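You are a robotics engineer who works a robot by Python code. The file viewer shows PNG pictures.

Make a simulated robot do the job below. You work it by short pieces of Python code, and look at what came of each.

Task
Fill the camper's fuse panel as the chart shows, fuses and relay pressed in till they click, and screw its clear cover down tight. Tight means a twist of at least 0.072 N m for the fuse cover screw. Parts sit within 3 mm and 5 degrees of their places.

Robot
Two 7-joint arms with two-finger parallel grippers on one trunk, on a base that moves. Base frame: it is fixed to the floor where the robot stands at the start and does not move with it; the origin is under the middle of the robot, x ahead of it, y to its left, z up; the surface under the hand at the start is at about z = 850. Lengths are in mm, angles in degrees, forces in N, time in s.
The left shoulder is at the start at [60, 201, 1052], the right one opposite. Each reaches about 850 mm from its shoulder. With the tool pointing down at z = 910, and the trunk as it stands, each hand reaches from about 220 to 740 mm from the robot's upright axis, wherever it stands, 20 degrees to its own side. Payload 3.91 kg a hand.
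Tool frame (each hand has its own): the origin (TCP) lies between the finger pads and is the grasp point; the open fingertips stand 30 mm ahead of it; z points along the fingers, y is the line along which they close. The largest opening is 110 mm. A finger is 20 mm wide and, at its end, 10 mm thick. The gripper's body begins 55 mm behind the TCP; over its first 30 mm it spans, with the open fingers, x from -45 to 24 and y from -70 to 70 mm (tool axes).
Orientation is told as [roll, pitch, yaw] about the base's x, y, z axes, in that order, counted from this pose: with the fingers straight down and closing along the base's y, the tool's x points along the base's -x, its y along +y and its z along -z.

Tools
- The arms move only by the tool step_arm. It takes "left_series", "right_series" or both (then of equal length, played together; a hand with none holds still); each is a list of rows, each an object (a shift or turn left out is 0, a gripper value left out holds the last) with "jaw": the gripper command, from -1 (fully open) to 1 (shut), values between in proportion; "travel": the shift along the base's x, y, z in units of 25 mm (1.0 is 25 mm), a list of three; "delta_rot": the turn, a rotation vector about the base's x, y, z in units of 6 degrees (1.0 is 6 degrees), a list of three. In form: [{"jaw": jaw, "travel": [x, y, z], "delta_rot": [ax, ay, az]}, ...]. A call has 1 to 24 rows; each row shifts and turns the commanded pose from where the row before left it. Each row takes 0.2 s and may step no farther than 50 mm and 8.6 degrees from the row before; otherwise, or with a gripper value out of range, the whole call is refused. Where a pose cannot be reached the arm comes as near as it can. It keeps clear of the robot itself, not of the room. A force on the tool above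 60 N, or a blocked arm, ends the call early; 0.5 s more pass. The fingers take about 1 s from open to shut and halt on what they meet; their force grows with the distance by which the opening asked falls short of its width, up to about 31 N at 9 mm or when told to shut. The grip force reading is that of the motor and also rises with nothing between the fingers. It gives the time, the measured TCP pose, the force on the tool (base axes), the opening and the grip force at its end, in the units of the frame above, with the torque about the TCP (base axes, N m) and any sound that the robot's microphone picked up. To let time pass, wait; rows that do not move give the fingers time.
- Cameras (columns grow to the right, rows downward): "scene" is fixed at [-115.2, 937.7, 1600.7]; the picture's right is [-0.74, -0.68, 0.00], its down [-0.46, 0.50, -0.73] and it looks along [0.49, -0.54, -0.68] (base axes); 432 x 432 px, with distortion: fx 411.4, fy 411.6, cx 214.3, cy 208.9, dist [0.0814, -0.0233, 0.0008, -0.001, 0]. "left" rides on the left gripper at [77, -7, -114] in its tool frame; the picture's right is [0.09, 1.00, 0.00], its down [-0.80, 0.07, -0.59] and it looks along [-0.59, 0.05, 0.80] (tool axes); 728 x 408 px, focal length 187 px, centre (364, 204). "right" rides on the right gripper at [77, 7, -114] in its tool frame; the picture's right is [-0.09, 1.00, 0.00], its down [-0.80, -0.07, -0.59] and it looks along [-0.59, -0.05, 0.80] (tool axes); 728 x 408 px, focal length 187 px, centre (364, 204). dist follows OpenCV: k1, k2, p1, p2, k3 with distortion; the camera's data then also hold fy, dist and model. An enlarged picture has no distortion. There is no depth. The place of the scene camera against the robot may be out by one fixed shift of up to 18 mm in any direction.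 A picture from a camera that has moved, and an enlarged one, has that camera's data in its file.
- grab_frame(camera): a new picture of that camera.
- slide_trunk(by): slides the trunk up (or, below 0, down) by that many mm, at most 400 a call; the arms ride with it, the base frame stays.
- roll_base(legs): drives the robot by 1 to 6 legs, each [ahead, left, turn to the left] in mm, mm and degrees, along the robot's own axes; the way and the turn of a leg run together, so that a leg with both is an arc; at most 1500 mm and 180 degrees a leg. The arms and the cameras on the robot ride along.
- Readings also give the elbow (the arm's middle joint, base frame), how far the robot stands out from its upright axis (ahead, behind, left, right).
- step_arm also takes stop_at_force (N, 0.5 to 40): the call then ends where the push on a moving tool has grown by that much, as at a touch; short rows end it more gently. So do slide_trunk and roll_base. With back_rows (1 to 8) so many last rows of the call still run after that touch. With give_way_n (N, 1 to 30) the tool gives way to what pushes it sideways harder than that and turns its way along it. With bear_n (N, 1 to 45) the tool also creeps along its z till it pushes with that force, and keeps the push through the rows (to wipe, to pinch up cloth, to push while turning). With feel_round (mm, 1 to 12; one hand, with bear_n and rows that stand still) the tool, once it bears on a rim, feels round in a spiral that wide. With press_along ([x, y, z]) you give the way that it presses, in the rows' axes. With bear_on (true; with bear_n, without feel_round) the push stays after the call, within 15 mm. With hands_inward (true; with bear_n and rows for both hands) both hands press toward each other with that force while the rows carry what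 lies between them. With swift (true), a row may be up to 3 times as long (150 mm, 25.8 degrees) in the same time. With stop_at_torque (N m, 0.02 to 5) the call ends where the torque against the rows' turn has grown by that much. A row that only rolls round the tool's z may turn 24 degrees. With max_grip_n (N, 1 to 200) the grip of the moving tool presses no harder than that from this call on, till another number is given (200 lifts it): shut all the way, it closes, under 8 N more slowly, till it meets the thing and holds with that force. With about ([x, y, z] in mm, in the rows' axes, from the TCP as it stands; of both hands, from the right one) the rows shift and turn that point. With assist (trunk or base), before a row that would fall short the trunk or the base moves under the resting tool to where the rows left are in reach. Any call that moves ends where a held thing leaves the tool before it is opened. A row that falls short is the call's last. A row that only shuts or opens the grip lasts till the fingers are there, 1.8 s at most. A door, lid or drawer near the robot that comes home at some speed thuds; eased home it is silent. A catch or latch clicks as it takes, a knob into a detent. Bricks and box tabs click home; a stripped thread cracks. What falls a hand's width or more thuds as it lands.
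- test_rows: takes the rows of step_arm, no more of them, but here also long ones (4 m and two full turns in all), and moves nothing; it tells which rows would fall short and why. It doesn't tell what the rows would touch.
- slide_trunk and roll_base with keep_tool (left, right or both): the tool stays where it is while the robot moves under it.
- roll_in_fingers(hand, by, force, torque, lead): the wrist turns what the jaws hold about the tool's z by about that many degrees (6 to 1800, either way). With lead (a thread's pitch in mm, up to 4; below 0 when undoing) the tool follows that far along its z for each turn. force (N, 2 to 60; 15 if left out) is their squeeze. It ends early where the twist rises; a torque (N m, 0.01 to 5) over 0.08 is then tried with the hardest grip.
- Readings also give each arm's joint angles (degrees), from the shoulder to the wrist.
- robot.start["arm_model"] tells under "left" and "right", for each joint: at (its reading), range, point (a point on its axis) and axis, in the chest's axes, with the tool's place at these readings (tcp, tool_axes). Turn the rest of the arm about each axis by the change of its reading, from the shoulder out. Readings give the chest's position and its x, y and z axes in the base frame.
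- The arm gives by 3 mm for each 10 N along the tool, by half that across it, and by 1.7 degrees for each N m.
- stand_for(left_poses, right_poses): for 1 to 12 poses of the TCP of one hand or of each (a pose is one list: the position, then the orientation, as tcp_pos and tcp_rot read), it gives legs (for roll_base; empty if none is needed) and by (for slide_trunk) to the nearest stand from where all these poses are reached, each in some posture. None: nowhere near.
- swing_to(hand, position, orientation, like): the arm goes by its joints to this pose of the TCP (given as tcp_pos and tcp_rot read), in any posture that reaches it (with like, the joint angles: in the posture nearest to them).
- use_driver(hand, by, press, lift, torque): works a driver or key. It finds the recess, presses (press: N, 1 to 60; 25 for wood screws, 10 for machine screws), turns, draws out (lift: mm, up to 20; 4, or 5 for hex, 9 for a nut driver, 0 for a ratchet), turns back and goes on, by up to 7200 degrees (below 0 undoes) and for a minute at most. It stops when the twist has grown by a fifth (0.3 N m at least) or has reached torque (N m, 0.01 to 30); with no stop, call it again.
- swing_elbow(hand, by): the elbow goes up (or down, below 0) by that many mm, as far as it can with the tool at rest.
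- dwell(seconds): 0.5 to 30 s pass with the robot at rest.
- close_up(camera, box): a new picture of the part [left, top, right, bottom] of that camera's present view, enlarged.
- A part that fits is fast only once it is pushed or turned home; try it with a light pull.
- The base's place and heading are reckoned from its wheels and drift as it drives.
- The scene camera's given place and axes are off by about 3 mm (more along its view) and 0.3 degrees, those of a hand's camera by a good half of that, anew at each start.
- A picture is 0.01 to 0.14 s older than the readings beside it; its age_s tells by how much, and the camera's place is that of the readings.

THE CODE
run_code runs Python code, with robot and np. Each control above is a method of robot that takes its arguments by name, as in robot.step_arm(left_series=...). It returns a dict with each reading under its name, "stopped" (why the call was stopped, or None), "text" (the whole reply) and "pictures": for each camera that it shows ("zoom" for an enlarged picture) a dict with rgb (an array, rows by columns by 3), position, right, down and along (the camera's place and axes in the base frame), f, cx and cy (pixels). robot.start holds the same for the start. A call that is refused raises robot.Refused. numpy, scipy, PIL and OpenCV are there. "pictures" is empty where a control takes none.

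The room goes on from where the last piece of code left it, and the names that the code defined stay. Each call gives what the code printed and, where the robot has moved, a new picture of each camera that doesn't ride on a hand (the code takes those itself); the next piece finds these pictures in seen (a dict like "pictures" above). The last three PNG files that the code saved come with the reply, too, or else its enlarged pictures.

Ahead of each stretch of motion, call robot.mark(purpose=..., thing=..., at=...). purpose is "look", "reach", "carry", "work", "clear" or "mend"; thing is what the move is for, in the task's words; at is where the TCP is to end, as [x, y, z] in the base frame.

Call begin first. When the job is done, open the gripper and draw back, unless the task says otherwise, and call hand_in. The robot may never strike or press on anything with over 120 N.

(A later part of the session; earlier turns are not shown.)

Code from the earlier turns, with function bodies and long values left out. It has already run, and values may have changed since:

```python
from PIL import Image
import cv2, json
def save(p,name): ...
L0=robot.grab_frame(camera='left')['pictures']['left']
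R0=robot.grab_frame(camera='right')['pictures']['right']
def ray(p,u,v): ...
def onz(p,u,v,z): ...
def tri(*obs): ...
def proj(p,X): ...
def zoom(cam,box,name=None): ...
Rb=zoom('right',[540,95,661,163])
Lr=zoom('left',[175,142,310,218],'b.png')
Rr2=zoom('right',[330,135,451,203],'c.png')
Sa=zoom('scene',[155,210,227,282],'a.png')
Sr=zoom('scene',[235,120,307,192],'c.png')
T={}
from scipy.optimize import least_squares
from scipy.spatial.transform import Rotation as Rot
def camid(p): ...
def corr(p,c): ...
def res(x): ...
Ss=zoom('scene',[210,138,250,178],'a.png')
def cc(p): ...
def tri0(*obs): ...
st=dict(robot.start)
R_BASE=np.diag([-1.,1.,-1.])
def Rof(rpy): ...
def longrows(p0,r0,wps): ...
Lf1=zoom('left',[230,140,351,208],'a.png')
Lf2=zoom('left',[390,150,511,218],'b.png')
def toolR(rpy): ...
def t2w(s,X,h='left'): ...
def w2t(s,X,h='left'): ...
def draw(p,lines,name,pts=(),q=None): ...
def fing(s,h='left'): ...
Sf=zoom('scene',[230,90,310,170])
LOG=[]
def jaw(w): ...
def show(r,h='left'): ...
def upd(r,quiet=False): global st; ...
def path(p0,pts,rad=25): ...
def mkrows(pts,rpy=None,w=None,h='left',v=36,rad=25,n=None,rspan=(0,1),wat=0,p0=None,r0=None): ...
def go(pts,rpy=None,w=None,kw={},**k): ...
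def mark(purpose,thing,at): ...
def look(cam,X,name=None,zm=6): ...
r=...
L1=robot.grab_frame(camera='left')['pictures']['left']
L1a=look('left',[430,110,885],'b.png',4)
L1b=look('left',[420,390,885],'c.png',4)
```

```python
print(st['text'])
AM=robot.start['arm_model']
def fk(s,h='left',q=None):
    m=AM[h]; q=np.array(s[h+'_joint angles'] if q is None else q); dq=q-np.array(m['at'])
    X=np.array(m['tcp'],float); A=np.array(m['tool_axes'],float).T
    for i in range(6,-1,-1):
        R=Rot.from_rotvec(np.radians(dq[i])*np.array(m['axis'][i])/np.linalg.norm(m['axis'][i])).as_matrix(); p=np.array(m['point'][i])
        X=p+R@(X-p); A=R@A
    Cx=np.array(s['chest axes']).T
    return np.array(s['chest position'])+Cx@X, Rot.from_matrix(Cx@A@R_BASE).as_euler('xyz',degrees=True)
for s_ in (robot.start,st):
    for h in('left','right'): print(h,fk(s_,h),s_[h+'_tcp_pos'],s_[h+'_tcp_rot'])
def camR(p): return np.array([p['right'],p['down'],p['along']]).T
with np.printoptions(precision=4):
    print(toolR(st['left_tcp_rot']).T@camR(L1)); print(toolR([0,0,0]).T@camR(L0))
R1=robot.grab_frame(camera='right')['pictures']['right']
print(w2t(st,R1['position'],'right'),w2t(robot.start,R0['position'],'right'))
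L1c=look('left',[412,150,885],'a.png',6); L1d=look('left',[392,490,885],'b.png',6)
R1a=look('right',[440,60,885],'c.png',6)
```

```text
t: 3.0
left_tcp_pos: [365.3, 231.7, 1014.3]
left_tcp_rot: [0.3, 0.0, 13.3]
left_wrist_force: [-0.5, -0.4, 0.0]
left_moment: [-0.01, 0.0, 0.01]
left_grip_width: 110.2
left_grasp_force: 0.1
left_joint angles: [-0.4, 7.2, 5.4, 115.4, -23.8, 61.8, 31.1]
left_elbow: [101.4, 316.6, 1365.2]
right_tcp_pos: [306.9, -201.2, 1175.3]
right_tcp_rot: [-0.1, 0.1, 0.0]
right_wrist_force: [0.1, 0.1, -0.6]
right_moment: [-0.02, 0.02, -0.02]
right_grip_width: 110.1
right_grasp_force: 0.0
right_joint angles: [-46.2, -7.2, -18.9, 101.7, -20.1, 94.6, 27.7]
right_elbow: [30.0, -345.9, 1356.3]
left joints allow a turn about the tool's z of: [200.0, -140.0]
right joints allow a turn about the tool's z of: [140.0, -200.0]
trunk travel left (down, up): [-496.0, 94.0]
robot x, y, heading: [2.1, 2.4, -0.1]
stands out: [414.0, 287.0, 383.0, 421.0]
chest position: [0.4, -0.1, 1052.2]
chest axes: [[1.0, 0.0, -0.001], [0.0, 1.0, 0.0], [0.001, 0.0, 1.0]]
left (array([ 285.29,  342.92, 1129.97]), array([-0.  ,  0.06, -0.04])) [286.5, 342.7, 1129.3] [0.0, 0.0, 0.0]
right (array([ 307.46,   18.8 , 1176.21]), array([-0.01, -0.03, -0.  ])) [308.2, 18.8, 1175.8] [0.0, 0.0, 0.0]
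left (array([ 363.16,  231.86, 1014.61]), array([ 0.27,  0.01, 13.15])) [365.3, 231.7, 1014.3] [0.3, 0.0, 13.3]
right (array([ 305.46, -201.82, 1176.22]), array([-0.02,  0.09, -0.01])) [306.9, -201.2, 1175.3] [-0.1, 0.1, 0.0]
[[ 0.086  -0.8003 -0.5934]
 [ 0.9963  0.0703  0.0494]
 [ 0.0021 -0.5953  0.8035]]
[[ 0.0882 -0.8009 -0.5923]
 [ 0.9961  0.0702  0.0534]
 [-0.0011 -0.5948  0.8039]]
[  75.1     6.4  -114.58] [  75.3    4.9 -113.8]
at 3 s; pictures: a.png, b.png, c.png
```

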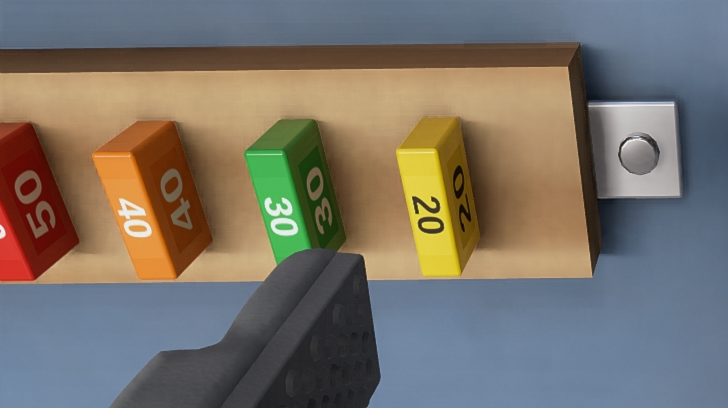

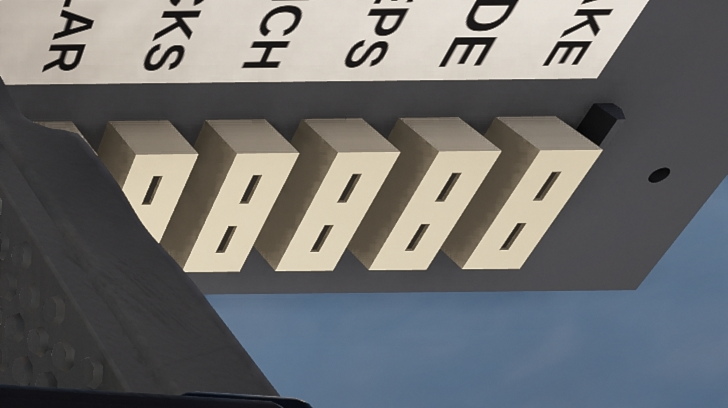

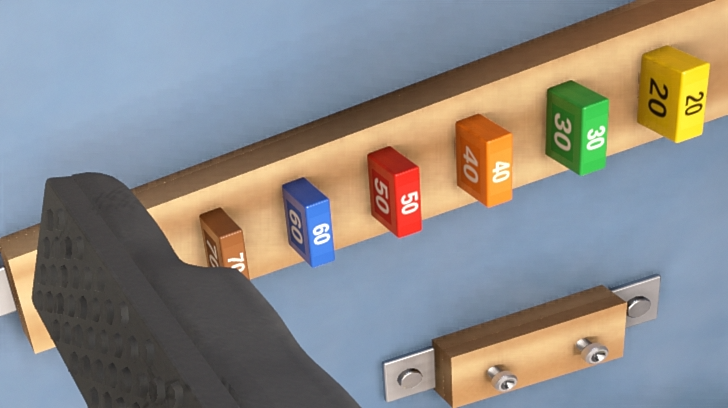

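```python
from scipy import ndimage as ndi
def blob(p,u,v,r=25,fr=0.72):
    im=np.asarray(p['rgb'],float).mean(2); H,W=im.shape
    u0,v0=int(round(u)),int(round(v))
    if not(3<u0<W-3 and 3<v0<H-3): return None
    l,t=max(0,u0-r),max(0,v0-r); w=im[t:v0+r+1,l:u0+r+1]
    w=cv2.resize(w,None,fx=4,fy=4,interpolation=cv2.INTER_LINEAR)
    bg=np.percentile(w,80); m=w<bg*fr; lab,n=ndi.label(m)
    best=None
    for i in range(1,n+1):
        yy,xx=np.nonzero(lab==i)
        if len(yy)<100 or yy.min()==0 or xx.min()==0 or yy.max()==w.shape[0]-1 or xx.max()==w.shape[1]-1: continue
        c=np.array([(xx.mean()+.5)/4+l,(yy.mean()+.5)/4+t]); d=np.hypot(*(c-[u,v]))
        if best is None or d<best[0]: best=(d,c)
    return None if best is None else best[1]
T['slideA']=[(Rb,355,203),(Sa,196,153)]; T['slideB']=[(Rb,342,249),(Sa,157,141)]
T['stepsA']+= [(Rb,265,234),(Sa,225,109)];T['stepsB']+= [(Rb,254,279),(Sa,187,97)]
for k,uv in dict(jacksA=(152,190),winchA=(251,189),winchB=(226,239),stepsA=(349,188),stepsB=(322,238),slideA=(448,187),slideB=(417,237),brakeA=(547,186),brakeB=(513,236)).items(): T[k].append((L1d,*uv))
T['hole2'].append((L1d,659,175.5)); T['hole1'].append((L1b,163.5,200.5)); T['r2'].append((L1b,279.5,222)); T['bolt1'].append((L1b,89,139.5)); T['rbolt'].append((L1c,638,156))
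for k in T:
    if k[-1] in 'AB' or k in('r1','r2','r3','r4'):
        new=[]
        for p,u,v in T[k]:
            c=blob(p,u,v,20)
            if c is None or np.hypot(c[0]-u,c[1]-v)>3: print('miss',k,u,v,c); c=(u,v)
            new.append((p,c[0],c[1]))
        T[k]=new
for k,uv in {'70':(43,204),'60':(140,203),'50':(238,201.5),'40':(336,200),'30':(433,199),'20':(530.5,198)}.items(): T[k].append((L1a,*uv))
for k,uv in {'60':(322,233),'50':(410,202.5),'40':(502,171),'30':(597,138),'20':(694.5,104)}.items(): T[k].append((R1a,*uv))
T['screw1']+=[(R1a,506.5,382),(Ss,251,120)]; T['screw2']=[(R1a,597.5,354.5),(Ss,202,191),(Lr,648,385)]
T['rc1']=[(Sr,216,354),(Lr,597,68),(Rr2,674,12),(L1c,568,67)]; T['rc2']=[(Sr,112,328),(Rr2,696,129),(L1c,592.5,277)]
def camname(p):
    if 'cam' in p: return p['cam']
    return ['scene','left','right'][camid(p)]
def vkey(p): return tuple(np.round(p['position'],1))
def corr2(p,m,c):
    A=camR(p); q=dict(p)
    A2=Rot.from_rotvec(np.radians(c[3:6])).as_matrix()@A@Rot.from_rotvec(np.radians(m[3:6])).as_matrix()
    q['position']=np.array(p['position'])+A@m[:3]+c[:3]; q['right'],q['down'],q['along']=A2.T
    return q
CN=['scene','left','right']
def BA(T,flat):
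    keys=list(T); V=sorted({vkey(p) for k in T for p,_,_ in T[k]}); nv=len(V)
    def res(x):
        M=x[:18].reshape(3,6); C=x[18:18+6*nv].reshape(-1,6); X=x[18+6*nv:].reshape(-1,3); r=[]; cache={}
        for i,k in enumerate(keys):
            s=1.3 if (k[0].isdigit() or 'bolt' in k or k[:2] in('rc','sc','rd')) else 0.4
            for p,u,v in T[k]:
                if id(p) not in cache: cache[id(p)]=corr2(p,M[CN.index(camname(p))],C[V.index(vkey(p))])
                r+=list((proj(cache[id(p)],X[i])-[u,v])/s)
        r+=list(M[0]/[10,10,10,.3,.3,.3])+list(M[1]/[1.5,1.5,2,.18,.18,.18])+list(M[2]/[1.5,1.5,2,.18,.18,.18])+list((C/[.6,.6,.6,.1,.1,.1]).ravel())
        for g in flat:
            z=np.array([X[keys.index(k),2] for k in g]); r+=list((z-z.mean())/0.05)
        return np.array(r)
    x0=np.r_[np.zeros(18+6*nv),np.concatenate([tri(*T[k])[0] for k in keys])]
    s=least_squares(res,x0); print(s.cost,len(s.fun))
    return s.x[:18].reshape(3,6),dict(zip(V,s.x[18:18+6*nv].reshape(-1,6))),dict(zip(keys,s.x[18+6*nv:].reshape(-1,3)))
flat=[['dot','r1','r2','r3','r4']+[k for k in T if k[-1] in 'AB'],['hole1','hole2'],['bolt1','bolt2','rbolt'],['70','60','50','40','30','20'],['rc1','rc2'],['screw1','screw2']]
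M,CV,P=BA(T,flat); print(M); print(CV)
for k in P: print(k,P[k])
uu=P['hole2']-P['hole1']; print(np.linalg.norm(uu),np.degrees(np.arctan2(-uu[0],uu[1])))
uu=P['20']-P['70']; print(np.linalg.norm(uu)/5,np.degrees(np.arctan2(-uu[0],uu[1])))
uu=P['brakeA']+P['brakeB']-P['solarA']-P['solarB']; print(np.linalg.norm(uu)/10,np.degrees(np.arctan2(-uu[0],uu[1])))
```

```text
20.639193662374364 326
[[-6.43  7.5   1.66 -0.3  -0.13  0.13]
 [-0.7  -0.61  2.12 -0.02 -0.06  0.01]
 [ 0.46  0.82 -2.18 -0.    0.1   0.01]]
{(np.float64(-115.2), np.float64(937.7), np.float64(1600.7)): array([ 0.01,  0.03, -0.02,  0.04,  0.01,  0.  ]), (np.float64(209.9), np.float64(335.0), np.float64(1243.7)): array([-0.01, -0.31, -0.18, -0.06, -0.02,  0.  ]), (np.float64(232.0), np.float64(-194.6), np.float64(1290.0)): array([-0.05, -0.13, -0.17, -0.05, -0.  ,  0.03]), (np.float64(232.9), np.float64(23.7), np.float64(1289.6)): array([ 0.04,  0.2 ,  0.4 ,  0.08,  0.  , -0.01]), (np.float64(292.0), np.float64(207.1), np.float64(1128.0)): array([ 0.01,  0.21, -0.03,  0.05,  0.02, -0.02])}
hole1 [451.93 317.25 871.1 ]
dot [417.99 361.57 887.27]
r1 [427.35 364.76 887.25]
r2 [437.58 359.38 887.25]
r3 [432.19 375.29 887.25]
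r4 [442.83 370.08 887.25]
solarA [413.67 403.34 887.25]
solarB [429.72 408.82 887.26]
jacksA [405.31 427.92 887.25]
jacksB [421.38 433.4  887.25]
winchA [396.97 452.5  887.26]
winchB [413.02 457.97 887.26]
stepsA [388.59 477.07 887.25]
stepsB [404.65 482.55 887.26]
brakeA [371.89 526.27 887.25]
brakeB [387.92 531.74 887.25]
hole2 [364.55 574.53 871.1 ]
bolt1 [441.33 280.74 857.14]
bolt2 [333.8  596.95 857.15]
rbolt [392.69 205.24 857.14]
rdot [474.73 -35.23 897.86]
70 [457.69  14.55 892.85]
60 [447.25  44.55 892.84]
50 [437.02  74.71 892.84]
40 [426.87 104.99 892.85]
30 [416.6  135.18 892.85]
20 [406.43 165.13 892.85]
screw1 [536.78 154.14 877.22]
slideA [380.21 501.66 887.25]
slideB [396.28 507.16 887.25]
screw2 [525.4  188.04 877.22]
rc1 [373.29 185.97 870.64]
rc2 [420.61 202.04 870.64]
271.7084452165061 18.759069292656537
31.8118175576015 18.79956314396869
25.967353806705734 18.774709296431674
at 3 s; pictures: none, as the robot has not moved
```

```python
Y=18.78
ev=np.array([np.cos(np.radians(Y)),np.sin(np.radians(Y)),0]); eu=np.array([-ev[1],ev[0],0]); ez=np.array([0,0,1.])
go([[406.4,165.2,960],[406.4,165.2,932]],[0,0,Y],w=19,v=25)
def cm(p): return corr2(p,M[CN.index(camname(p))],CV.get(vkey(p),np.zeros(6)))
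L2=look('left',P['20'],'a.png',6); L2w=look('left',P['20'],'b.png',2.5)
S2=look('scene',P['20']+[0,0,10],'c.png',6)
print(w2t(st,L2['position']),st['chest position'])
```

```text
t 5.3 pos [405.2, 167.9, 930.8] rot [-0.3, 0.2, 18.3] F [0.6, 0.4, 0.0] M [0.0, 0.02, -0.01] w 18.6 g 0.1 stop None
   > left joints allow a turn about the tool's z of: [250.0, -200.0]
[  78.33   -7.9  -114.89] [0.7, -0.2, 1052.2]
at 5 s; pictures: scene, a.png, b.png, c.png
```

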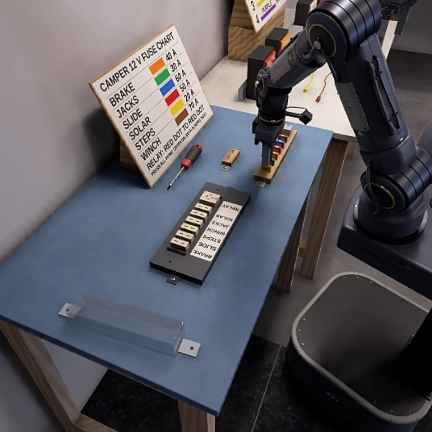

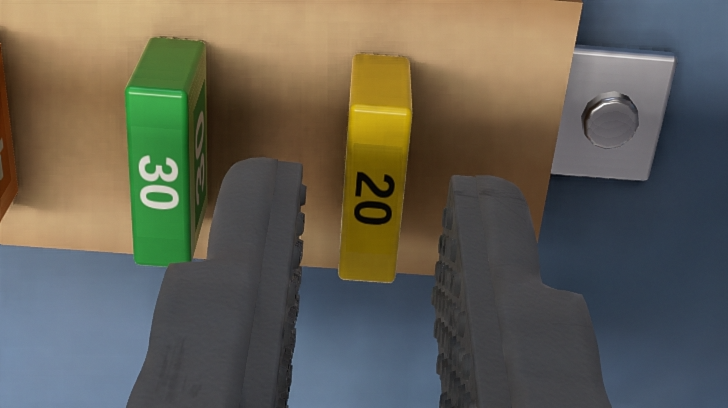

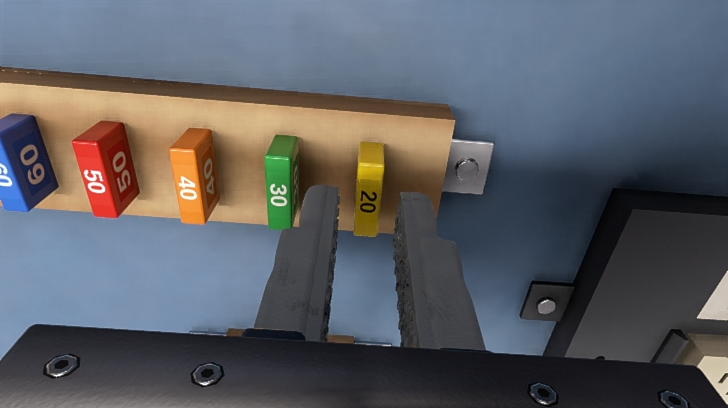

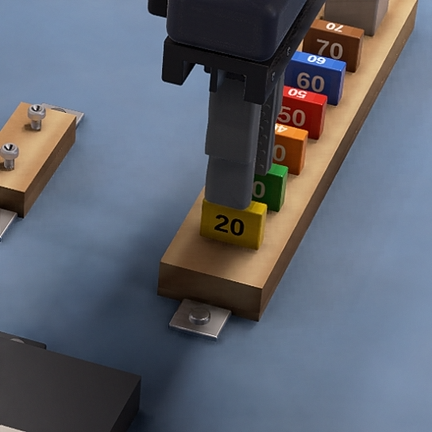

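```python
As=[toolR([0,0,0]).T@camR(L0),toolR(L1a['st']['left_tcp_rot']).T@camR(L1a),toolR(L2['st']['left_tcp_rot']).T@camR(L2)]
At=Rot.from_matrix(np.array(As)).mean().as_matrix()@Rot.from_rotvec(np.radians(M[1,3:])).as_matrix()
tt=np.mean([w2t(robot.start,L0['position']),w2t(L1a['st'],L1a['position']),w2t(L2['st'],L2['position'])],0)+At@M[1,:3]
print(tt,At.round(4).tolist())
def ct(p,t=None,A=None):
    q=dict(p); q['position']=tt if t is None else t; q['right'],q['down'],q['along']=(At if A is None else A).T; return q
obs=[(L2,302,164,1,-1,18.6),(L2,452,176,1,1,18.6),(Lf1,392,135,1,-1,110.1),(Lf2,249,141,1,1,110.1),(Lf1,409,256,-1,-1,110.1),(Lf2,208,257,-1,1,110.1)]
def rs(x):
    return np.concatenate([proj(ct(p,x[:3]),[a*x[3],b*(w/2+x[4]),30])-[u,v] for p,u,v,a,b,w in obs])
s=least_squares(rs,[77,-7,-114,10,0]); print(s.x,s.fun)
for o in obs: print(onz(ct(o[0]),o[1],o[2],30))
zt=w2t(st,P['20'])[2]; print('fuse by readings',w2t(st,P['20']))
c20=[(348.5,106.5),(412,110),(394.5,283),(338,280)]; c30=[(125,88),(187,91.5),(190.5,268),(135,265)]
for c in(c20,c30):
    X=np.array([onz(ct(L2),*uv,zt) for uv in c]); print(X,X.mean(0))
    print('world',np.mean([onz(cm(L2),*uv,892.85) for uv in c],0))
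```

```text
[  76.48   -8.   -112.27] [[0.0865, -0.8004, -0.5932], [0.9963, 0.0702, 0.0505], [0.0012, -0.5953, 0.8035]]
[  77.22   -5.97 -111.29    9.55    1.01] [ 0.44  0.09  0.45  0.12 -0.5  -0.01 -1.51 -0.54 -0.1   2.19  1.31 -1.9 ]
[  8.35 -12.42  30.  ]
[ 8.36  8.33 30.  ]
[  8.35 -58.36  30.  ]
[ 8.28 54.7  30.  ]
[-10.52 -58.37  30.  ]
[-11.24  54.37  30.  ]
fuse by readings [-0.43 -2.82 37.97]
[[ 13.87  -6.58  37.97]
 [ 14.13   2.36  37.97]
 [-14.33   2.64  37.97]
 [-14.55  -6.16  37.97]] [-0.22 -1.94 37.97]
world [405.33 165.2  892.85]
[[ 13.86 -37.74  37.97]
 [ 14.1  -29.15  37.97]
 [-14.39 -28.99  37.97]
 [-14.6  -37.5   37.97]] [ -0.25 -33.34  37.97]
world [415.37 135.3  892.85]
at 5 s; pictures: none, as the robot has not moved
```

```python
def rect(p,q,X,a,b,k=20,e1=None,e2=None):
    e1=ev if e1 is None else e1; e2=eu if e2 is None else e2
    A,B=np.meshgrid((np.arange(int(2*a*k))+.5)/k-a,(np.arange(int(2*b*k))+.5)/k-b,indexing='ij')
    W=np.array(X)+A[...,None]*e1+B[...,None]*e2; d=W-q['position']; z=d@q['along']
    U=p['cx']+p['f']*(d@q['right'])/z-.5; V=p['cy']+p['f']*(d@q['down'])/z-.5
    return cv2.remap(np.ascontiguousarray(p['rgb']).astype(np.uint8),U.astype(np.float32),V.astype(np.float32),cv2.INTER_CUBIC),W
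def textc(p,u,v,k):
    q=cm(p); X=onz(q,u,v,892.5)
    for it in range(3):
        im,W=rect(p,q,X,7,3.6); g=im.astype(float)
        g=-g.max(2) if k=='20' else g.min(2)
        lo,hi=np.percentile(g,[30,95]); w=np.clip((g-lo)/(hi-lo)-0.25,0,0.6)
        X=(W*w[...,None]).sum((0,1))/w.sum()
    return proj(q,X),im
T['20'].append((L2,374,198));T['30'].append((L2,158,183))
T['40'].append((L2w,187,188));T['50'].append((L2w,95,182));T['60'].append((L2w,3,175)); T['60'].pop()
T['rbolt'].append((L2,611,124)); T['bolt1'].append((L2w,547,307))
tiles=[]
for k in ['20','30','40','50','60','70']:
    new=[];row=[]
    for p,u,v in T[k]:
        c,im=textc(p,u,v,k); new.append((p,c[0],c[1])); row.append(im)
    T[k]=new; tiles.append(np.hstack(row+[np.zeros_like(im)]*(7-len(row))))
Image.fromarray(np.vstack([np.hstack(tiles[i:i+2]) for i in(0,2,4)])).resize((1008,420)).save('a.png')
M,CV,P=BA(T,flat); print(M); print(np.array(list(CV.values())))
for k in P: print(k,P[k])
for a,b in zip(['20','30','40','50','60'],['30','40','50','60','70']): print(np.linalg.norm(P[a]-P[b]))
uu=P['brakeA']+P['brakeB']-P['solarA']-P['solarB']; print(np.linalg.norm(uu)/10,np.degrees(np.arctan2(-uu[0],uu[1])))
print(cm(L2)['position'],w2t(st,cm(L2)['position']))
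```

```text
15.890133678986524 344
[[-8.    8.85  3.17 -0.24 -0.04  0.03]
 [-0.83 -0.38  2.12  0.01 -0.08 -0.02]
 [ 0.12  0.42 -2.51 -0.02  0.1   0.02]]
[[ 0.01  0.03 -0.03  0.02  0.01  0.  ]
 [-0.1  -0.14 -0.29 -0.08  0.    0.  ]
 [-0.11 -0.08 -0.07 -0.03  0.01  0.01]
 [ 0.03  0.11  0.29  0.05 -0.02  0.  ]
 [-0.14  0.05 -0.2   0.05  0.04 -0.02]
 [ 0.31  0.03  0.3   0.   -0.03  0.  ]]
hole1 [451.87 317.05 870.7 ]
dot [417.9  361.41 886.84]
r1 [427.26 364.61 886.82]
r2 [437.5  359.22 886.82]
r3 [432.09 375.14 886.82]
r4 [442.74 369.93 886.82]
solarA [413.55 403.2  886.82]
solarB [429.59 408.69 886.82]
jacksA [405.17 427.79 886.82]
jacksB [421.24 433.28 886.82]
winchA [396.81 452.38 886.83]
winchB [412.86 457.85 886.82]
stepsA [388.41 476.95 886.82]
stepsB [404.46 482.43 886.82]
brakeA [371.67 526.15 886.82]
brakeB [387.7  531.62 886.82]
hole2 [364.27 574.35 870.7 ]
bolt1 [441.21 280.54 856.8 ]
bolt2 [333.48 596.72 856.8 ]
rbolt [392.7  204.87 856.79]
rdot [474.82 -35.78 897.54]
70 [457.9   14.54 892.92]
60 [447.19  44.34 892.92]
50 [436.94  74.7  892.92]
40 [426.87 104.93 892.92]
30 [416.53 135.18 892.92]
20 [406.15 165.34 892.92]
screw1 [536.59 154.09 877.22]
slideA [380.01 501.54 886.82]
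slideB [396.08 507.04 886.82]
screw2 [525.15 188.13 877.22]
rc1 [373.23 185.63 870.34]
rc2 [420.57 201.73 870.34]
31.898220509251775
31.969476318632257
31.866529092201876
32.03529178704968
31.668924292647038
25.975765650313498 18.814760712516815
[ 335.01  136.14 1044.36] [  77.01   -8.71 -113.25]
at 5 s; pictures: a.png
```

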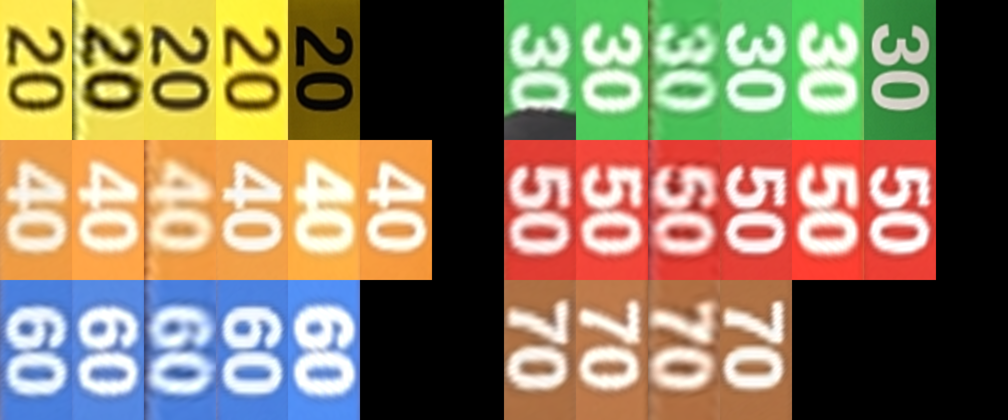

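```python
tt=np.array([77.22,-5.97,-111.29])
cmdp=np.array([406.1,168.5,932.7]); cmdr=(Rof([0,0,Y])*Rof([0.3,0,13.3]).inv()*Rof([0,0,13])).as_euler('xyz',degrees=True)
def run(rows,quiet=False,**kw):
    global cmdp,cmdr
    r=upd(robot.step_arm(left_series=rows,**kw),quiet)
    if r['stopped'] or 'bear_n' in kw or 'give_way_n' in kw:
        cmdp=np.array(r['left_tcp_pos'],float); cmdr=np.array(r['left_tcp_rot'],float)
    else:
        R=Rof(cmdr)
        for row in rows:
            cmdp=cmdp+25*np.array(row.get('travel',[0,0,0])); R=Rot.from_rotvec(np.radians(6*np.array(row.get('delta_rot',[0,0,0]),float)))*R
        cmdr=R.as_euler('xyz',degrees=True)
    return r
def mk(pts,rpy=None,w=None,**k):
    k.setdefault('p0',cmdp);k.setdefault('r0',cmdr); return mkrows(pts,rpy,w,**k)
def go(pts,rpy=None,w=None,kw={},tail=[],**k): return run(mk(pts,rpy,w,**k)+tail,**kw)
go([cmdp+[0,0,-27.3]],[0,0,Y],v=12,tail=[{'jaw':1.0}])
print(cmdp,cmdr)
def lookt(X=(0,0,35),name=None,zm=6):
    p=dict(f=187.4,cx=364.,cy=204.); u,v=proj(ct(p),X); w=728/zm;h=408/zm; l=np.clip(u-w/2,0,728-w); t=np.clip(v-h/2,0,408-h)
    q=zoom('left',[l,t,l+w,t+h],name); q['st']={k:v for k,v in st.items() if k not in('pictures','text')}; q['cam']='left'; q['cmd']=(cmdp.copy(),cmdr.copy()); return q
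G1=lookt(name='a.png'); G1w=lookt(name='b.png',zm=3); S3=look('scene',P['20'],'c.png')
```

```text
t 7.4 pos [402.8, 167.1, 906.1] rot [0.0, -0.1, 18.8] F [0.2, 0.0, 0.4] M [0.01, 0.04, -0.03] w 7.7 g 31.0 stop None
   > left joints allow a turn about the tool's z of: [250.0, -200.0]
[406.1 168.5 905.4] [ 0.    0.   18.78]
at 7 s; pictures: scene, a.png, b.png, c.png
```

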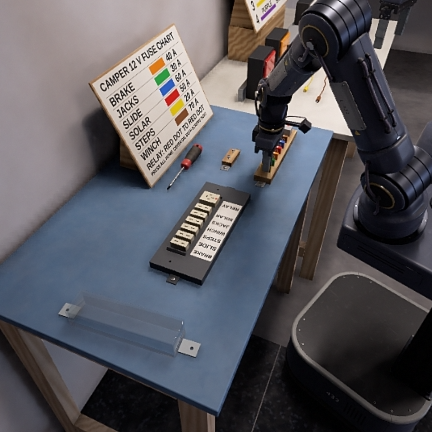

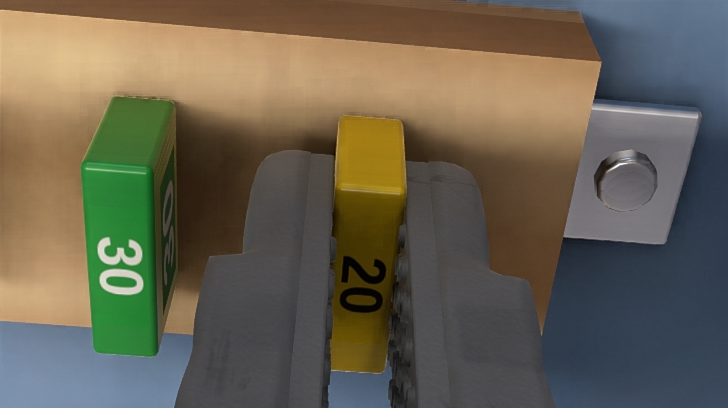

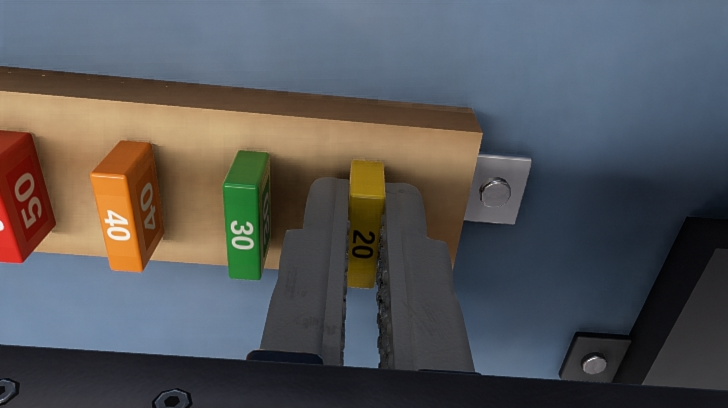

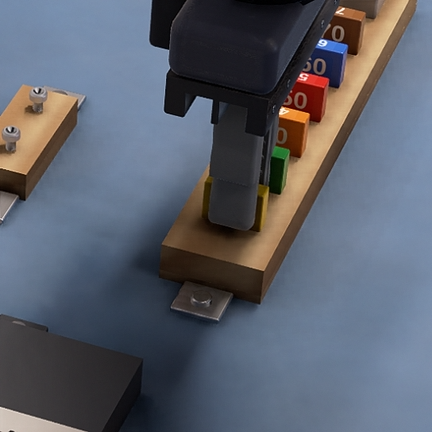

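```python
def cw(p,x):
    R=toolR(x[3:6]); q=dict(p); q['position']=np.array(x[:3])+R@tt; q['right'],q['down'],q['along']=(R@At).T; return q
def prior(p):
    q=cm(p); R=camR(q)@At.T; e=Rot.from_matrix(R@R_BASE).as_euler('xyz',degrees=True)
    return np.r_[q['position']-R@tt,(e+np.array(p['st']['left_tcp_rot']))/2]
def loc(obs,sig=0.7):
    x0=prior(obs[0][0])
    def rs(x): return np.r_[np.concatenate([(proj(cw(p,x),X)-[u,v])/sig for p,u,v,X in obs]),(x-x0)/[1.5,1.5,1.5,.1,.1,.1]]
    s=least_squares(rs,x0,loss='soft_l1',f_scale=2); print('loc',s.x,'n',len(obs),'rms px',round(float(np.sqrt(np.mean(s.fun[:-6]**2))*sig),2),'prior',x0)
    return s.x
def x2t(x,X): return toolR(x[3:6]).T@(np.array(X)-x[:3])
def x2w(x,X): return x[:3]+toolR(x[3:6])@np.array(X,float)
def textc2(p,x,k,X=None):
    q=cw(p,x); X=P[k].copy() if X is None else X
    for it in range(5):
        im,W=rect(p,q,X,7,3.4); g=im.astype(float)
        g=-g.max(2) if k=='20' else g.min(2)
        lo,hi=np.percentile(g,[30,95]); w=np.clip((g-lo)/(hi-lo)-0.25,0,0.6)
        X=(W*w[...,None]).sum((0,1))/w.sum()
    return proj(q,X)
x0=prior(G1)
obs=[(G1,*textc2(G1,x0,'30'),P['30']),(G1w,*textc2(G1w,x0,'40'),P['40']),(G1,626,185,P['rbolt']),(G1,601,62,P['rc1']),(G1w,595,365,P['bolt1'])]
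xg=loc(obs); print('fuse text in tool',x2t(xg,P['20']))
zt=x2t(xg,P['20'])[2]
Xs=np.array([onz(ct(G1),*uv,zt) for uv in [(334.5,184),(406,189),(386,374),(330,371)]]); print(Xs)
Xs=np.array([onz(cw(G1,xg),*uv,892.9) for uv in [(82,164),(153,169),(158,357),(94,354)]]); print((Xs-P['30'])@np.array([ev,eu]).T)
for uv in[(112,97),(176,100)]:
    o,d=ray(cw(G1,xg),*uv); t=((P['30']-o)@ev-14.8)/(d@ev); print(o+t*d)
```

```text
loc [405.12 164.67 907.31  -0.04  -0.06  18.89] n 5 rms px 0.64 prior [404.62 165.93 906.72  -0.05  -0.03  18.86]
fuse text in tool [-1.18  0.31 14.4 ]
[[ 13.33  -4.72  14.4 ]
 [ 13.42   4.15  14.4 ]
 [-15.17   4.42  14.4 ]
 [-15.34  -3.37  14.4 ]]
[[-14.56  -4.09]
 [-14.66   4.54]
 [ 13.81   4.52]
 [ 14.09  -4.23]]
[403.84 126.53 872.88]
[401.08 134.65 872.08]
at 7 s; pictures: none, as the robot has not moved
```

```python
SOCK={k:(P[k+'A']+P[k+'B'])/2 for k in['solar','jacks','winch','steps','slide','brake']}
OFF=np.array([0.4,3.2,-1.0])
fx=-1.1
tg=SOCK['steps']+fx*ev; tg[2]=943
mark('carry','yellow 20 A fuse to STEPS',[tg[0],tg[1]+3,922])
go([[cmdp[0],cmdp[1],968],[*(tg+OFF)[:2],968],tg+OFF],[0,0,Y],rad=30,v=34)
H1=lookt(name='a.png'); H1w=lookt(name='b.png',zm=3); S4=look('scene',SOCK['steps']+[0,0,15],'c.png')
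print(cmdp,prior(H1))
```

```text
t 11.3 pos [393.6, 478.8, 942.9] rot [-0.1, -0.1, 18.8] F [-0.1, -0.2, -0.3] M [-0.02, -0.03, -0.01] w 7.7 g 31.5 stop None
   > left joints allow a turn about the tool's z of: [180.0, -240.0]
[395.8  482.53 942.  ] [394.93 478.1  942.81  -0.1   -0.03  18.85]
at 11 s; pictures: scene, a.png, b.png, c.png
```

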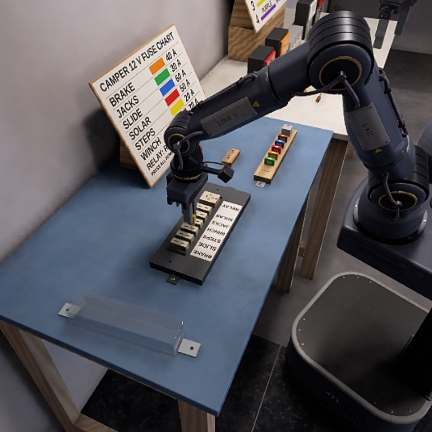

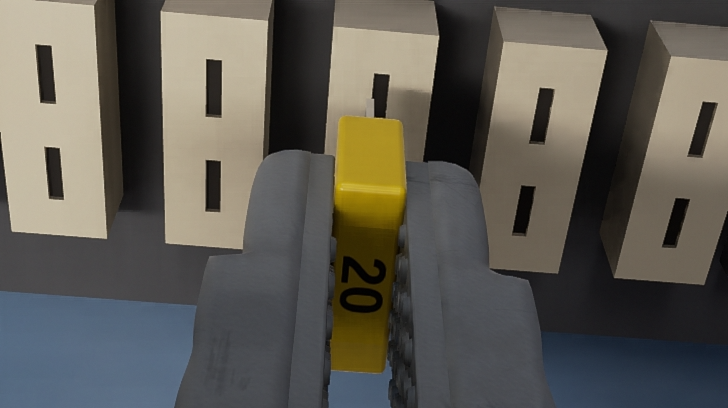

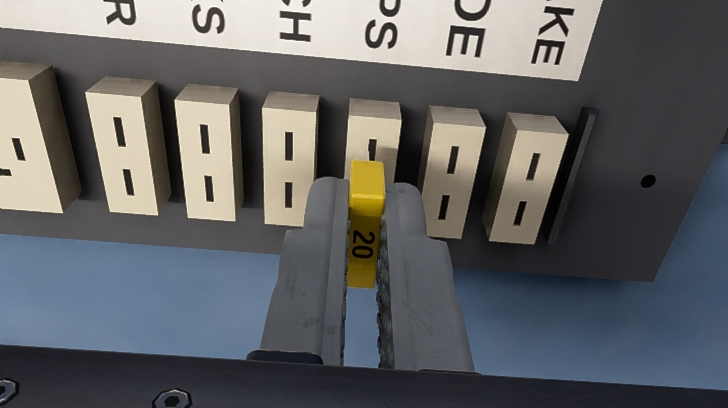

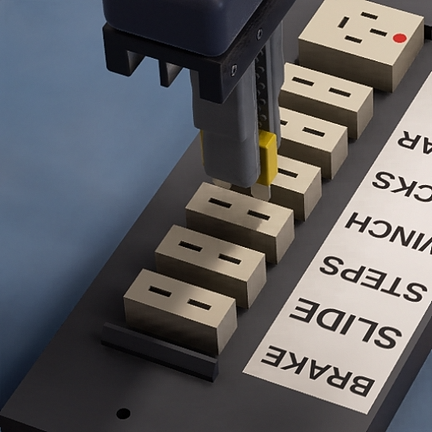

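```python
def darkc(p,x,X,size,e1=None,e2=None,m=3.5,fr=0.62):
    q=cw(p,x); a,b=size[0]/2+m,size[1]/2+m
    e1=ev if e1 is None else e1; e2=eu if e2 is None else e2
    for sa in(-1,1):
        for sb in(-1,1):
            u,v=proj(q,X+sa*(size[0]/2+1)*e1+sb*(size[1]/2+1)*e2)
            if not(0<u<728 and 0<v<408): return None
    im,W=rect(p,q,X,a,b,e1=e1,e2=e2); g=im.astype(float).mean(2)
    bg=cv2.morphologyEx(g,cv2.MORPH_CLOSE,np.ones((1,int((size[1]+1.2)*20)),np.uint8))
    lab,n=ndi.label(g<bg*fr)
    for i in range(1,n+1):
        yy,xx=np.nonzero(lab==i); ea=(np.ptp(yy)+1)/20; eb=(np.ptp(xx)+1)/20
        if abs(ea-size[0])<0.9 and abs(eb-size[1])<0.7 and len(yy)/400>0.62*ea*eb:
            Xc=W[yy,xx].mean(0); return (p,*proj(q,Xc),X),(ea,eb)
    return None
def feats():
    F=[(P[k],(9.2,2.3),ev,eu) for k in P if k[-1] in 'AB']
    F+=[(P[k],(7.3,2.3),ev,eu) for k in('r1','r2','r3')]+[(P['r4'],(7.3,2.3),eu,-ev)]
    F+=[(P[k],(4.4,4.4),ev,eu) for k in('hole1','hole2')][:0]
    return F
def locpanel(ps,x=None):
    x=prior(ps[0]) if x is None else x
    for m in(4,2):
        o=[darkc(p,x,X,sz,e1,e2,m) for p in ps for X,sz,e1,e2 in feats()]
        x=loc([a[0] for a in o if a])
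    return x,[a for a in o if a]
xh,o=locpanel([H1,H1w]); print([a[1] for a in o])
print('socket in tool',x2t(xh,SOCK['steps']),x2t(xh,P['stepsA']),x2t(xh,P['stepsB']))
crop=Image.fromarray(H1['rgb'][60:140,330:420]).resize((720,640),Image.BICUBIC); crop.save('a.png')
def fuse_lines(x,fx,zt,fy=0):
    out=[]
    for s in(-1,1): out.append([x2w(x,X) for X in[(fx+s*4.4,fy,zt+21.6),(fx+s*4.4,fy,zt+34.3),(fx+s*12.6,fy,zt+34.3),(fx+s*12.6,fy,zt+21.6)]])
    out.append([x2w(x,X) for X in[(fx+14.6,fy-4.45,zt),(fx+14.6,fy-4.45,zt+21.6),(fx+14.6,fy+4.45,zt+21.6),(fx+14.6,fy+4.45,zt),(fx+14.6,fy-4.45,zt)]])
    return out
draw(H1,fuse_lines(xh,-1.1,14.4),'b.png',q=cw(H1,xh))
S4z=look('scene',SOCK['steps']+[0,0,15],None,14)
draw(S4z,fuse_lines(xh,-1.1,14.4),'c.png',q=cm(S4z),pts=[P['stepsA'],P['stepsB']])
```

```text
loc [395.14 477.53 943.45  -0.07  -0.03  18.88] n 19 rms px 0.12 prior [394.93 478.1  942.81  -0.1   -0.03  18.85]
loc [395.14 477.53 943.45  -0.07  -0.03  18.88] n 19 rms px 0.11 prior [394.93 478.1  942.81  -0.1   -0.03  18.85]
[(np.float64(9.5), np.float64(2.55)), (np.float64(9.5), np.float64(2.55)), (np.float64(9.55), np.float64(2.55)), (np.float64(9.5), np.float64(2.55)), (np.float64(9.55), np.float64(2.55)), (np.float64(9.55), np.float64(2.55)), (np.float64(9.55), np.float64(2.55)), (np.float64(9.5), np.float64(2.55)), (np.float64(9.45), np.float64(2.5)), (np.float64(9.4), np.float64(2.55)), (np.float64(9.55), np.float64(2.5)), (np.float64(9.5), np.float64(2.6)), (np.float64(9.45), np.float64(2.45)), (np.float64(9.45), np.float64(2.4)), (np.float64(9.45), np.float64(2.55)), (np.float64(9.4), np.float64(2.55)), (np.float64(9.45), np.float64(2.5)), (np.float64(9.45), np.float64(2.55)), (np.float64(7.5), np.float64(2.55))]
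socket in tool [-1.89  1.69 56.63] [ 6.59  1.69 56.62] [-10.37   1.68  56.63]
at 11 s; pictures: a.png, b.png, c.png
```

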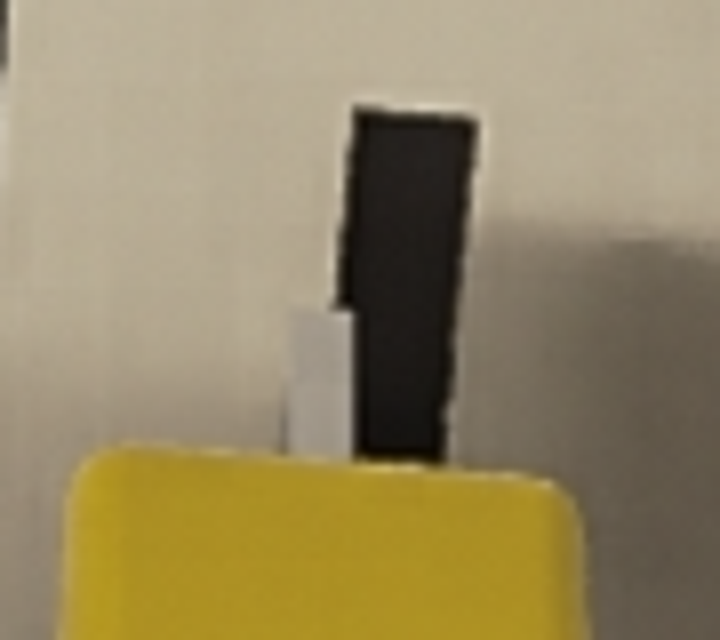

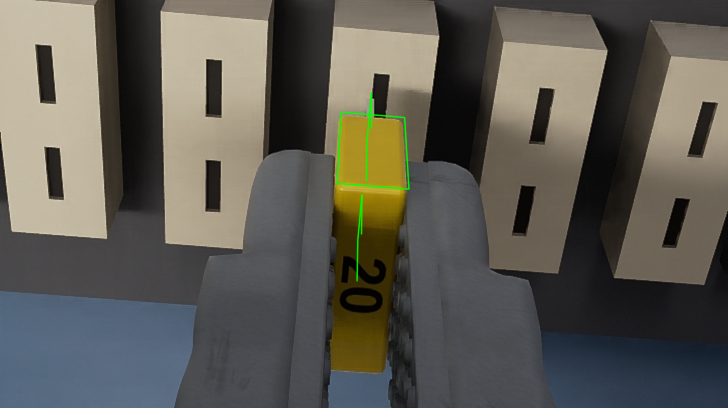

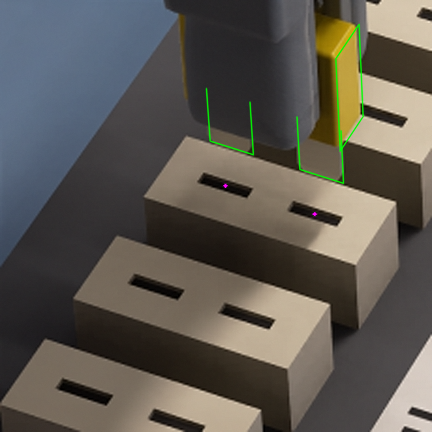

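```python
def crop(p,box,name,k=6):
    im=Image.fromarray(np.asarray(p['rgb']).astype(np.uint8)).crop(box); im.resize((im.width*k,im.height*k),Image.BICUBIC).save(name)
crop(S4z,(190,100,370,240),'a.png',5)
for z in(47,48,48.7): print(onz(ct(H1),370.2,98.8,z))
```

```text
[11.15 -0.09 47.  ]
[10.74 -0.05 48.  ]
[10.44 -0.02 48.7 ]
at 11 s; pictures: a.png
```

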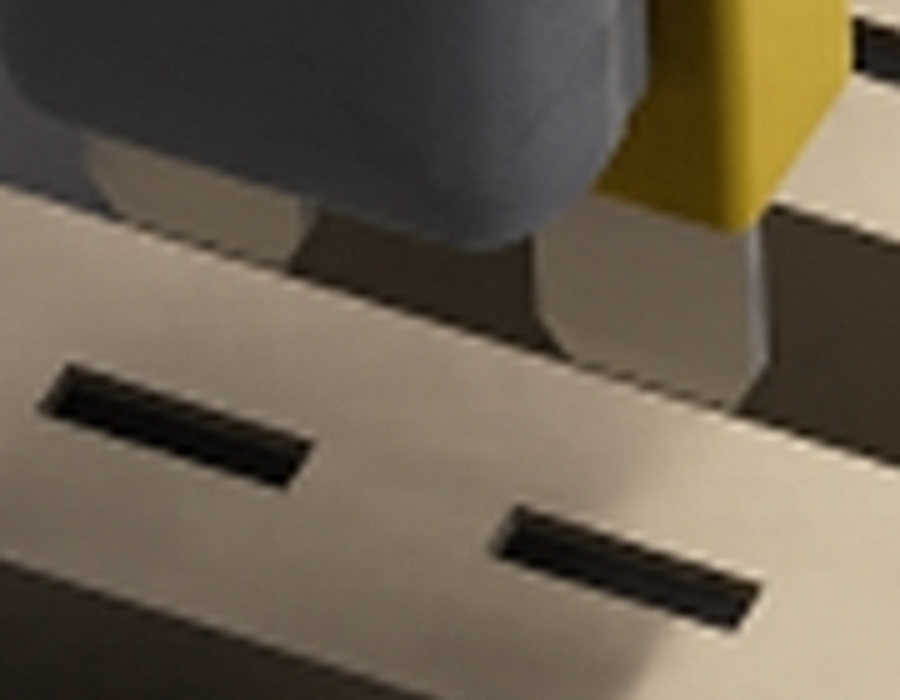

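```python
def err(x,S,tip): 
    d=S-x2w(x,tip); print('to go  v %.2f  u %.2f  z %.2f'%(d@ev,d@eu,d[2])); return d
tip=np.array([-1.1,-0.1,48.7])
d=err(xh,SOCK['steps'],tip)
go([cmdp+d+[0,0,2]],[0.05,0,Y-0.05],n=3)
H2=lookt(name='a.png'); H2w=lookt(zm=3); xh,_=locpanel([H2,H2w]); d=err(xh,SOCK['steps'],tip); print(cmdp)
```

```text
to go  v 0.79  u 1.78  z -7.93
t 12.2 pos [394.7, 481.9, 936.5] rot [-0.1, 0.0, 18.8] F [0.1, 0.0, 0.0] M [0.0, -0.01, -0.02] w 7.7 g 31.1 stop None
   > left joints allow a turn about the tool's z of: [180.0, -240.0]
loc [396.23 480.28 937.57  -0.07   0.03  18.87] n 17 rms px 0.14 prior [396.57 481.08 937.58  -0.09   0.03  18.84]
loc [396.23 480.27 937.58  -0.07   0.03  18.87] n 18 rms px 0.15 prior [396.57 481.08 937.58  -0.09   0.03  18.84]
to go  v -1.06  u -0.46  z -2.05
[395.97 484.47 936.07]
at 12 s; pictures: scene, a.png
```

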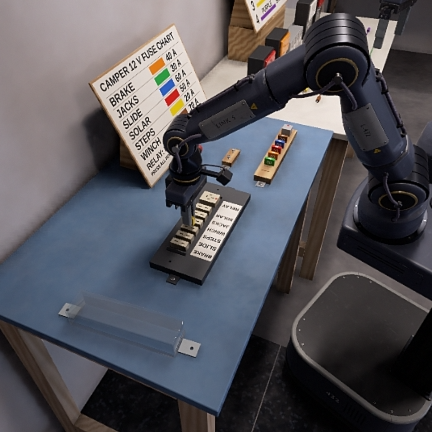

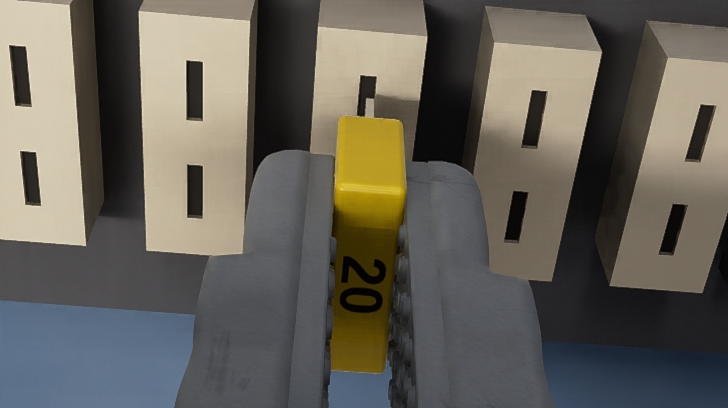

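```python
def tr(d,**k): return dict(travel=[float(a)/25 for a in d],**k)
mark('work','press yellow 20 A fuse into STEPS',[*cmdp[:2],921])
run([tr([d[0]*0.8,d[1]*0.8,-0.7]),tr([0,0,-1.8]),tr([0,0,-2]),tr([0,0,-2])],stop_at_force=5)
H2=lookt(name='a.png'); H2w=lookt(zm=3); xh,_=locpanel([H2,H2w]); d=err(xh,SOCK['steps'],tip); print(cmdp)
```

```text
t 13.3 pos [395.1, 482.7, 931.1] rot [-0.1, -0.1, 18.8] F [1.0, -1.6, 3.3] M [-0.05, -0.03, 0.01] w 7.7 g 30.9 stop None
   > left joints allow a turn about the tool's z of: [180.0, -240.0]
loc [395.35 479.65 932.38  -0.14  -0.08  18.87] n 16 rms px 0.13 prior [394.9  480.17 932.56  -0.14  -0.08  18.83]
loc [395.35 479.65 932.38  -0.14  -0.08  18.87] n 16 rms px 0.14 prior [394.9  480.17 932.56  -0.14  -0.08  18.83]
to go  v -0.13  u -0.10  z 3.14
[395.29 483.85 929.57]
at 13 s; pictures: scene, a.png
```

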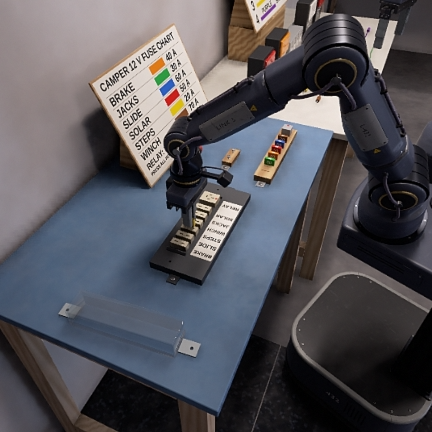

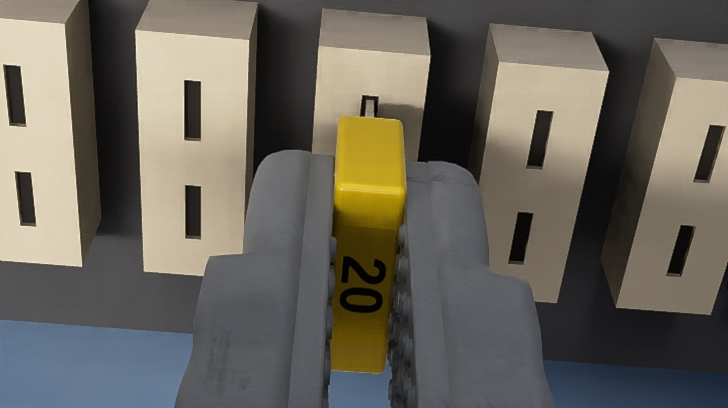

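```python
run([tr([0,0,-2.5])]*6,stop_at_force=28)
H3=lookt(name='a.png'); H3w=lookt(zm=3); xh,_=locpanel([H3,H3w]); d=err(xh,SOCK['steps'],tip); print(cmdp)
S5=look('scene',SOCK['steps']+[0,0,8],'b.png',10)
```

```text
t 14.7 pos [394.3, 481.5, 922.7] rot [0.0, -0.4, 18.8] F [0.0, -0.2, 13.9] M [-0.08, 0.06, -0.02] w 7.7 g 30.9 stop None
   > left joints allow a turn about the tool's z of: [180.0, -240.0]
   > heard: snap
loc [395.27 479.48 923.07  -0.03  -0.31  18.84] n 13 rms px 0.22 prior [395.97 479.98 922.89  -0.03  -0.32  18.8 ]
loc [395.27 479.48 923.08  -0.03  -0.31  18.84] n 13 rms px 0.22 prior [395.97 479.98 922.89  -0.03  -0.32  18.8 ]
to go  v -0.19  u -0.05  z 12.44
[395.29 483.85 914.57]
at 15 s; pictures: scene, a.png, b.png
```

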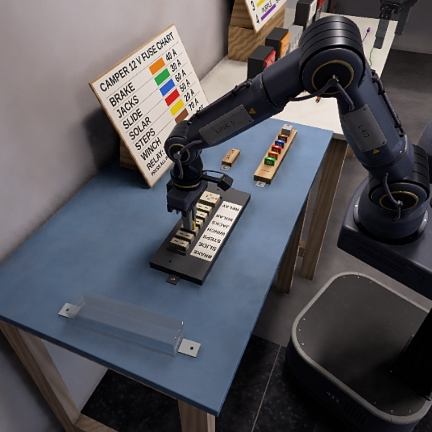

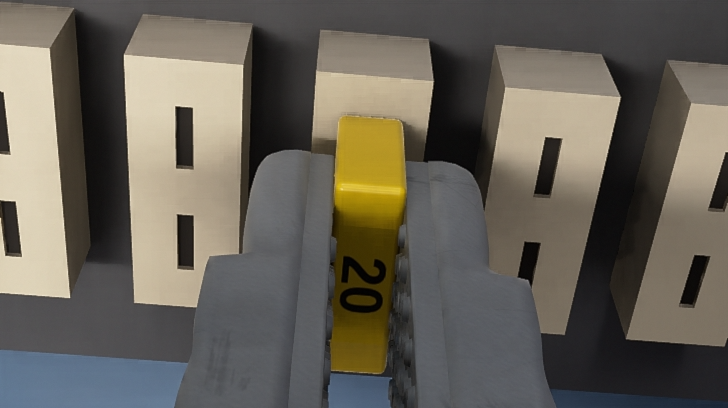

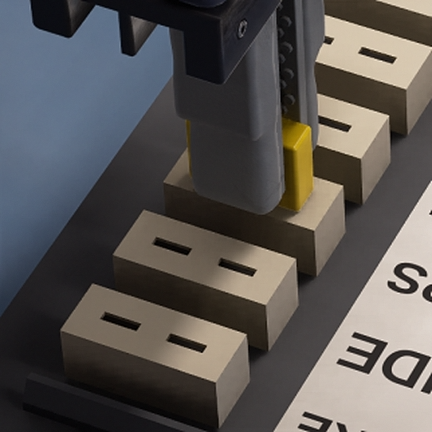

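```python
run([tr([0,0,5]),tr([0,0,4.3])])
H3=lookt(name='a.png'); H3w=lookt(zm=3); xh,_=locpanel([H3,H3w]); d=err(xh,SOCK['steps'],tip); print(cmdp)
```

```text
t 15.4 pos [394.4, 481.7, 922.8] rot [-0.2, -0.1, 18.8] F [0.8, -2.0, -5.0] M [-0.08, -0.08, 0.03] w 7.7 g 30.8 stop None
   > left joints allow a turn about the tool's z of: [180.0, -240.0]
loc [395.37 479.66 923.13  -0.2   -0.05  18.85] n 13 rms px 0.14 prior [396.21 480.85 922.05  -0.23  -0.05  18.84]
loc [395.37 479.66 923.13  -0.2   -0.05  18.85] n 13 rms px 0.14 prior [396.21 480.85 922.05  -0.23  -0.05  18.84]
to go  v -0.12  u -0.05  z 12.39
[395.29 483.85 923.87]
at 15 s; pictures: scene, a.png
```

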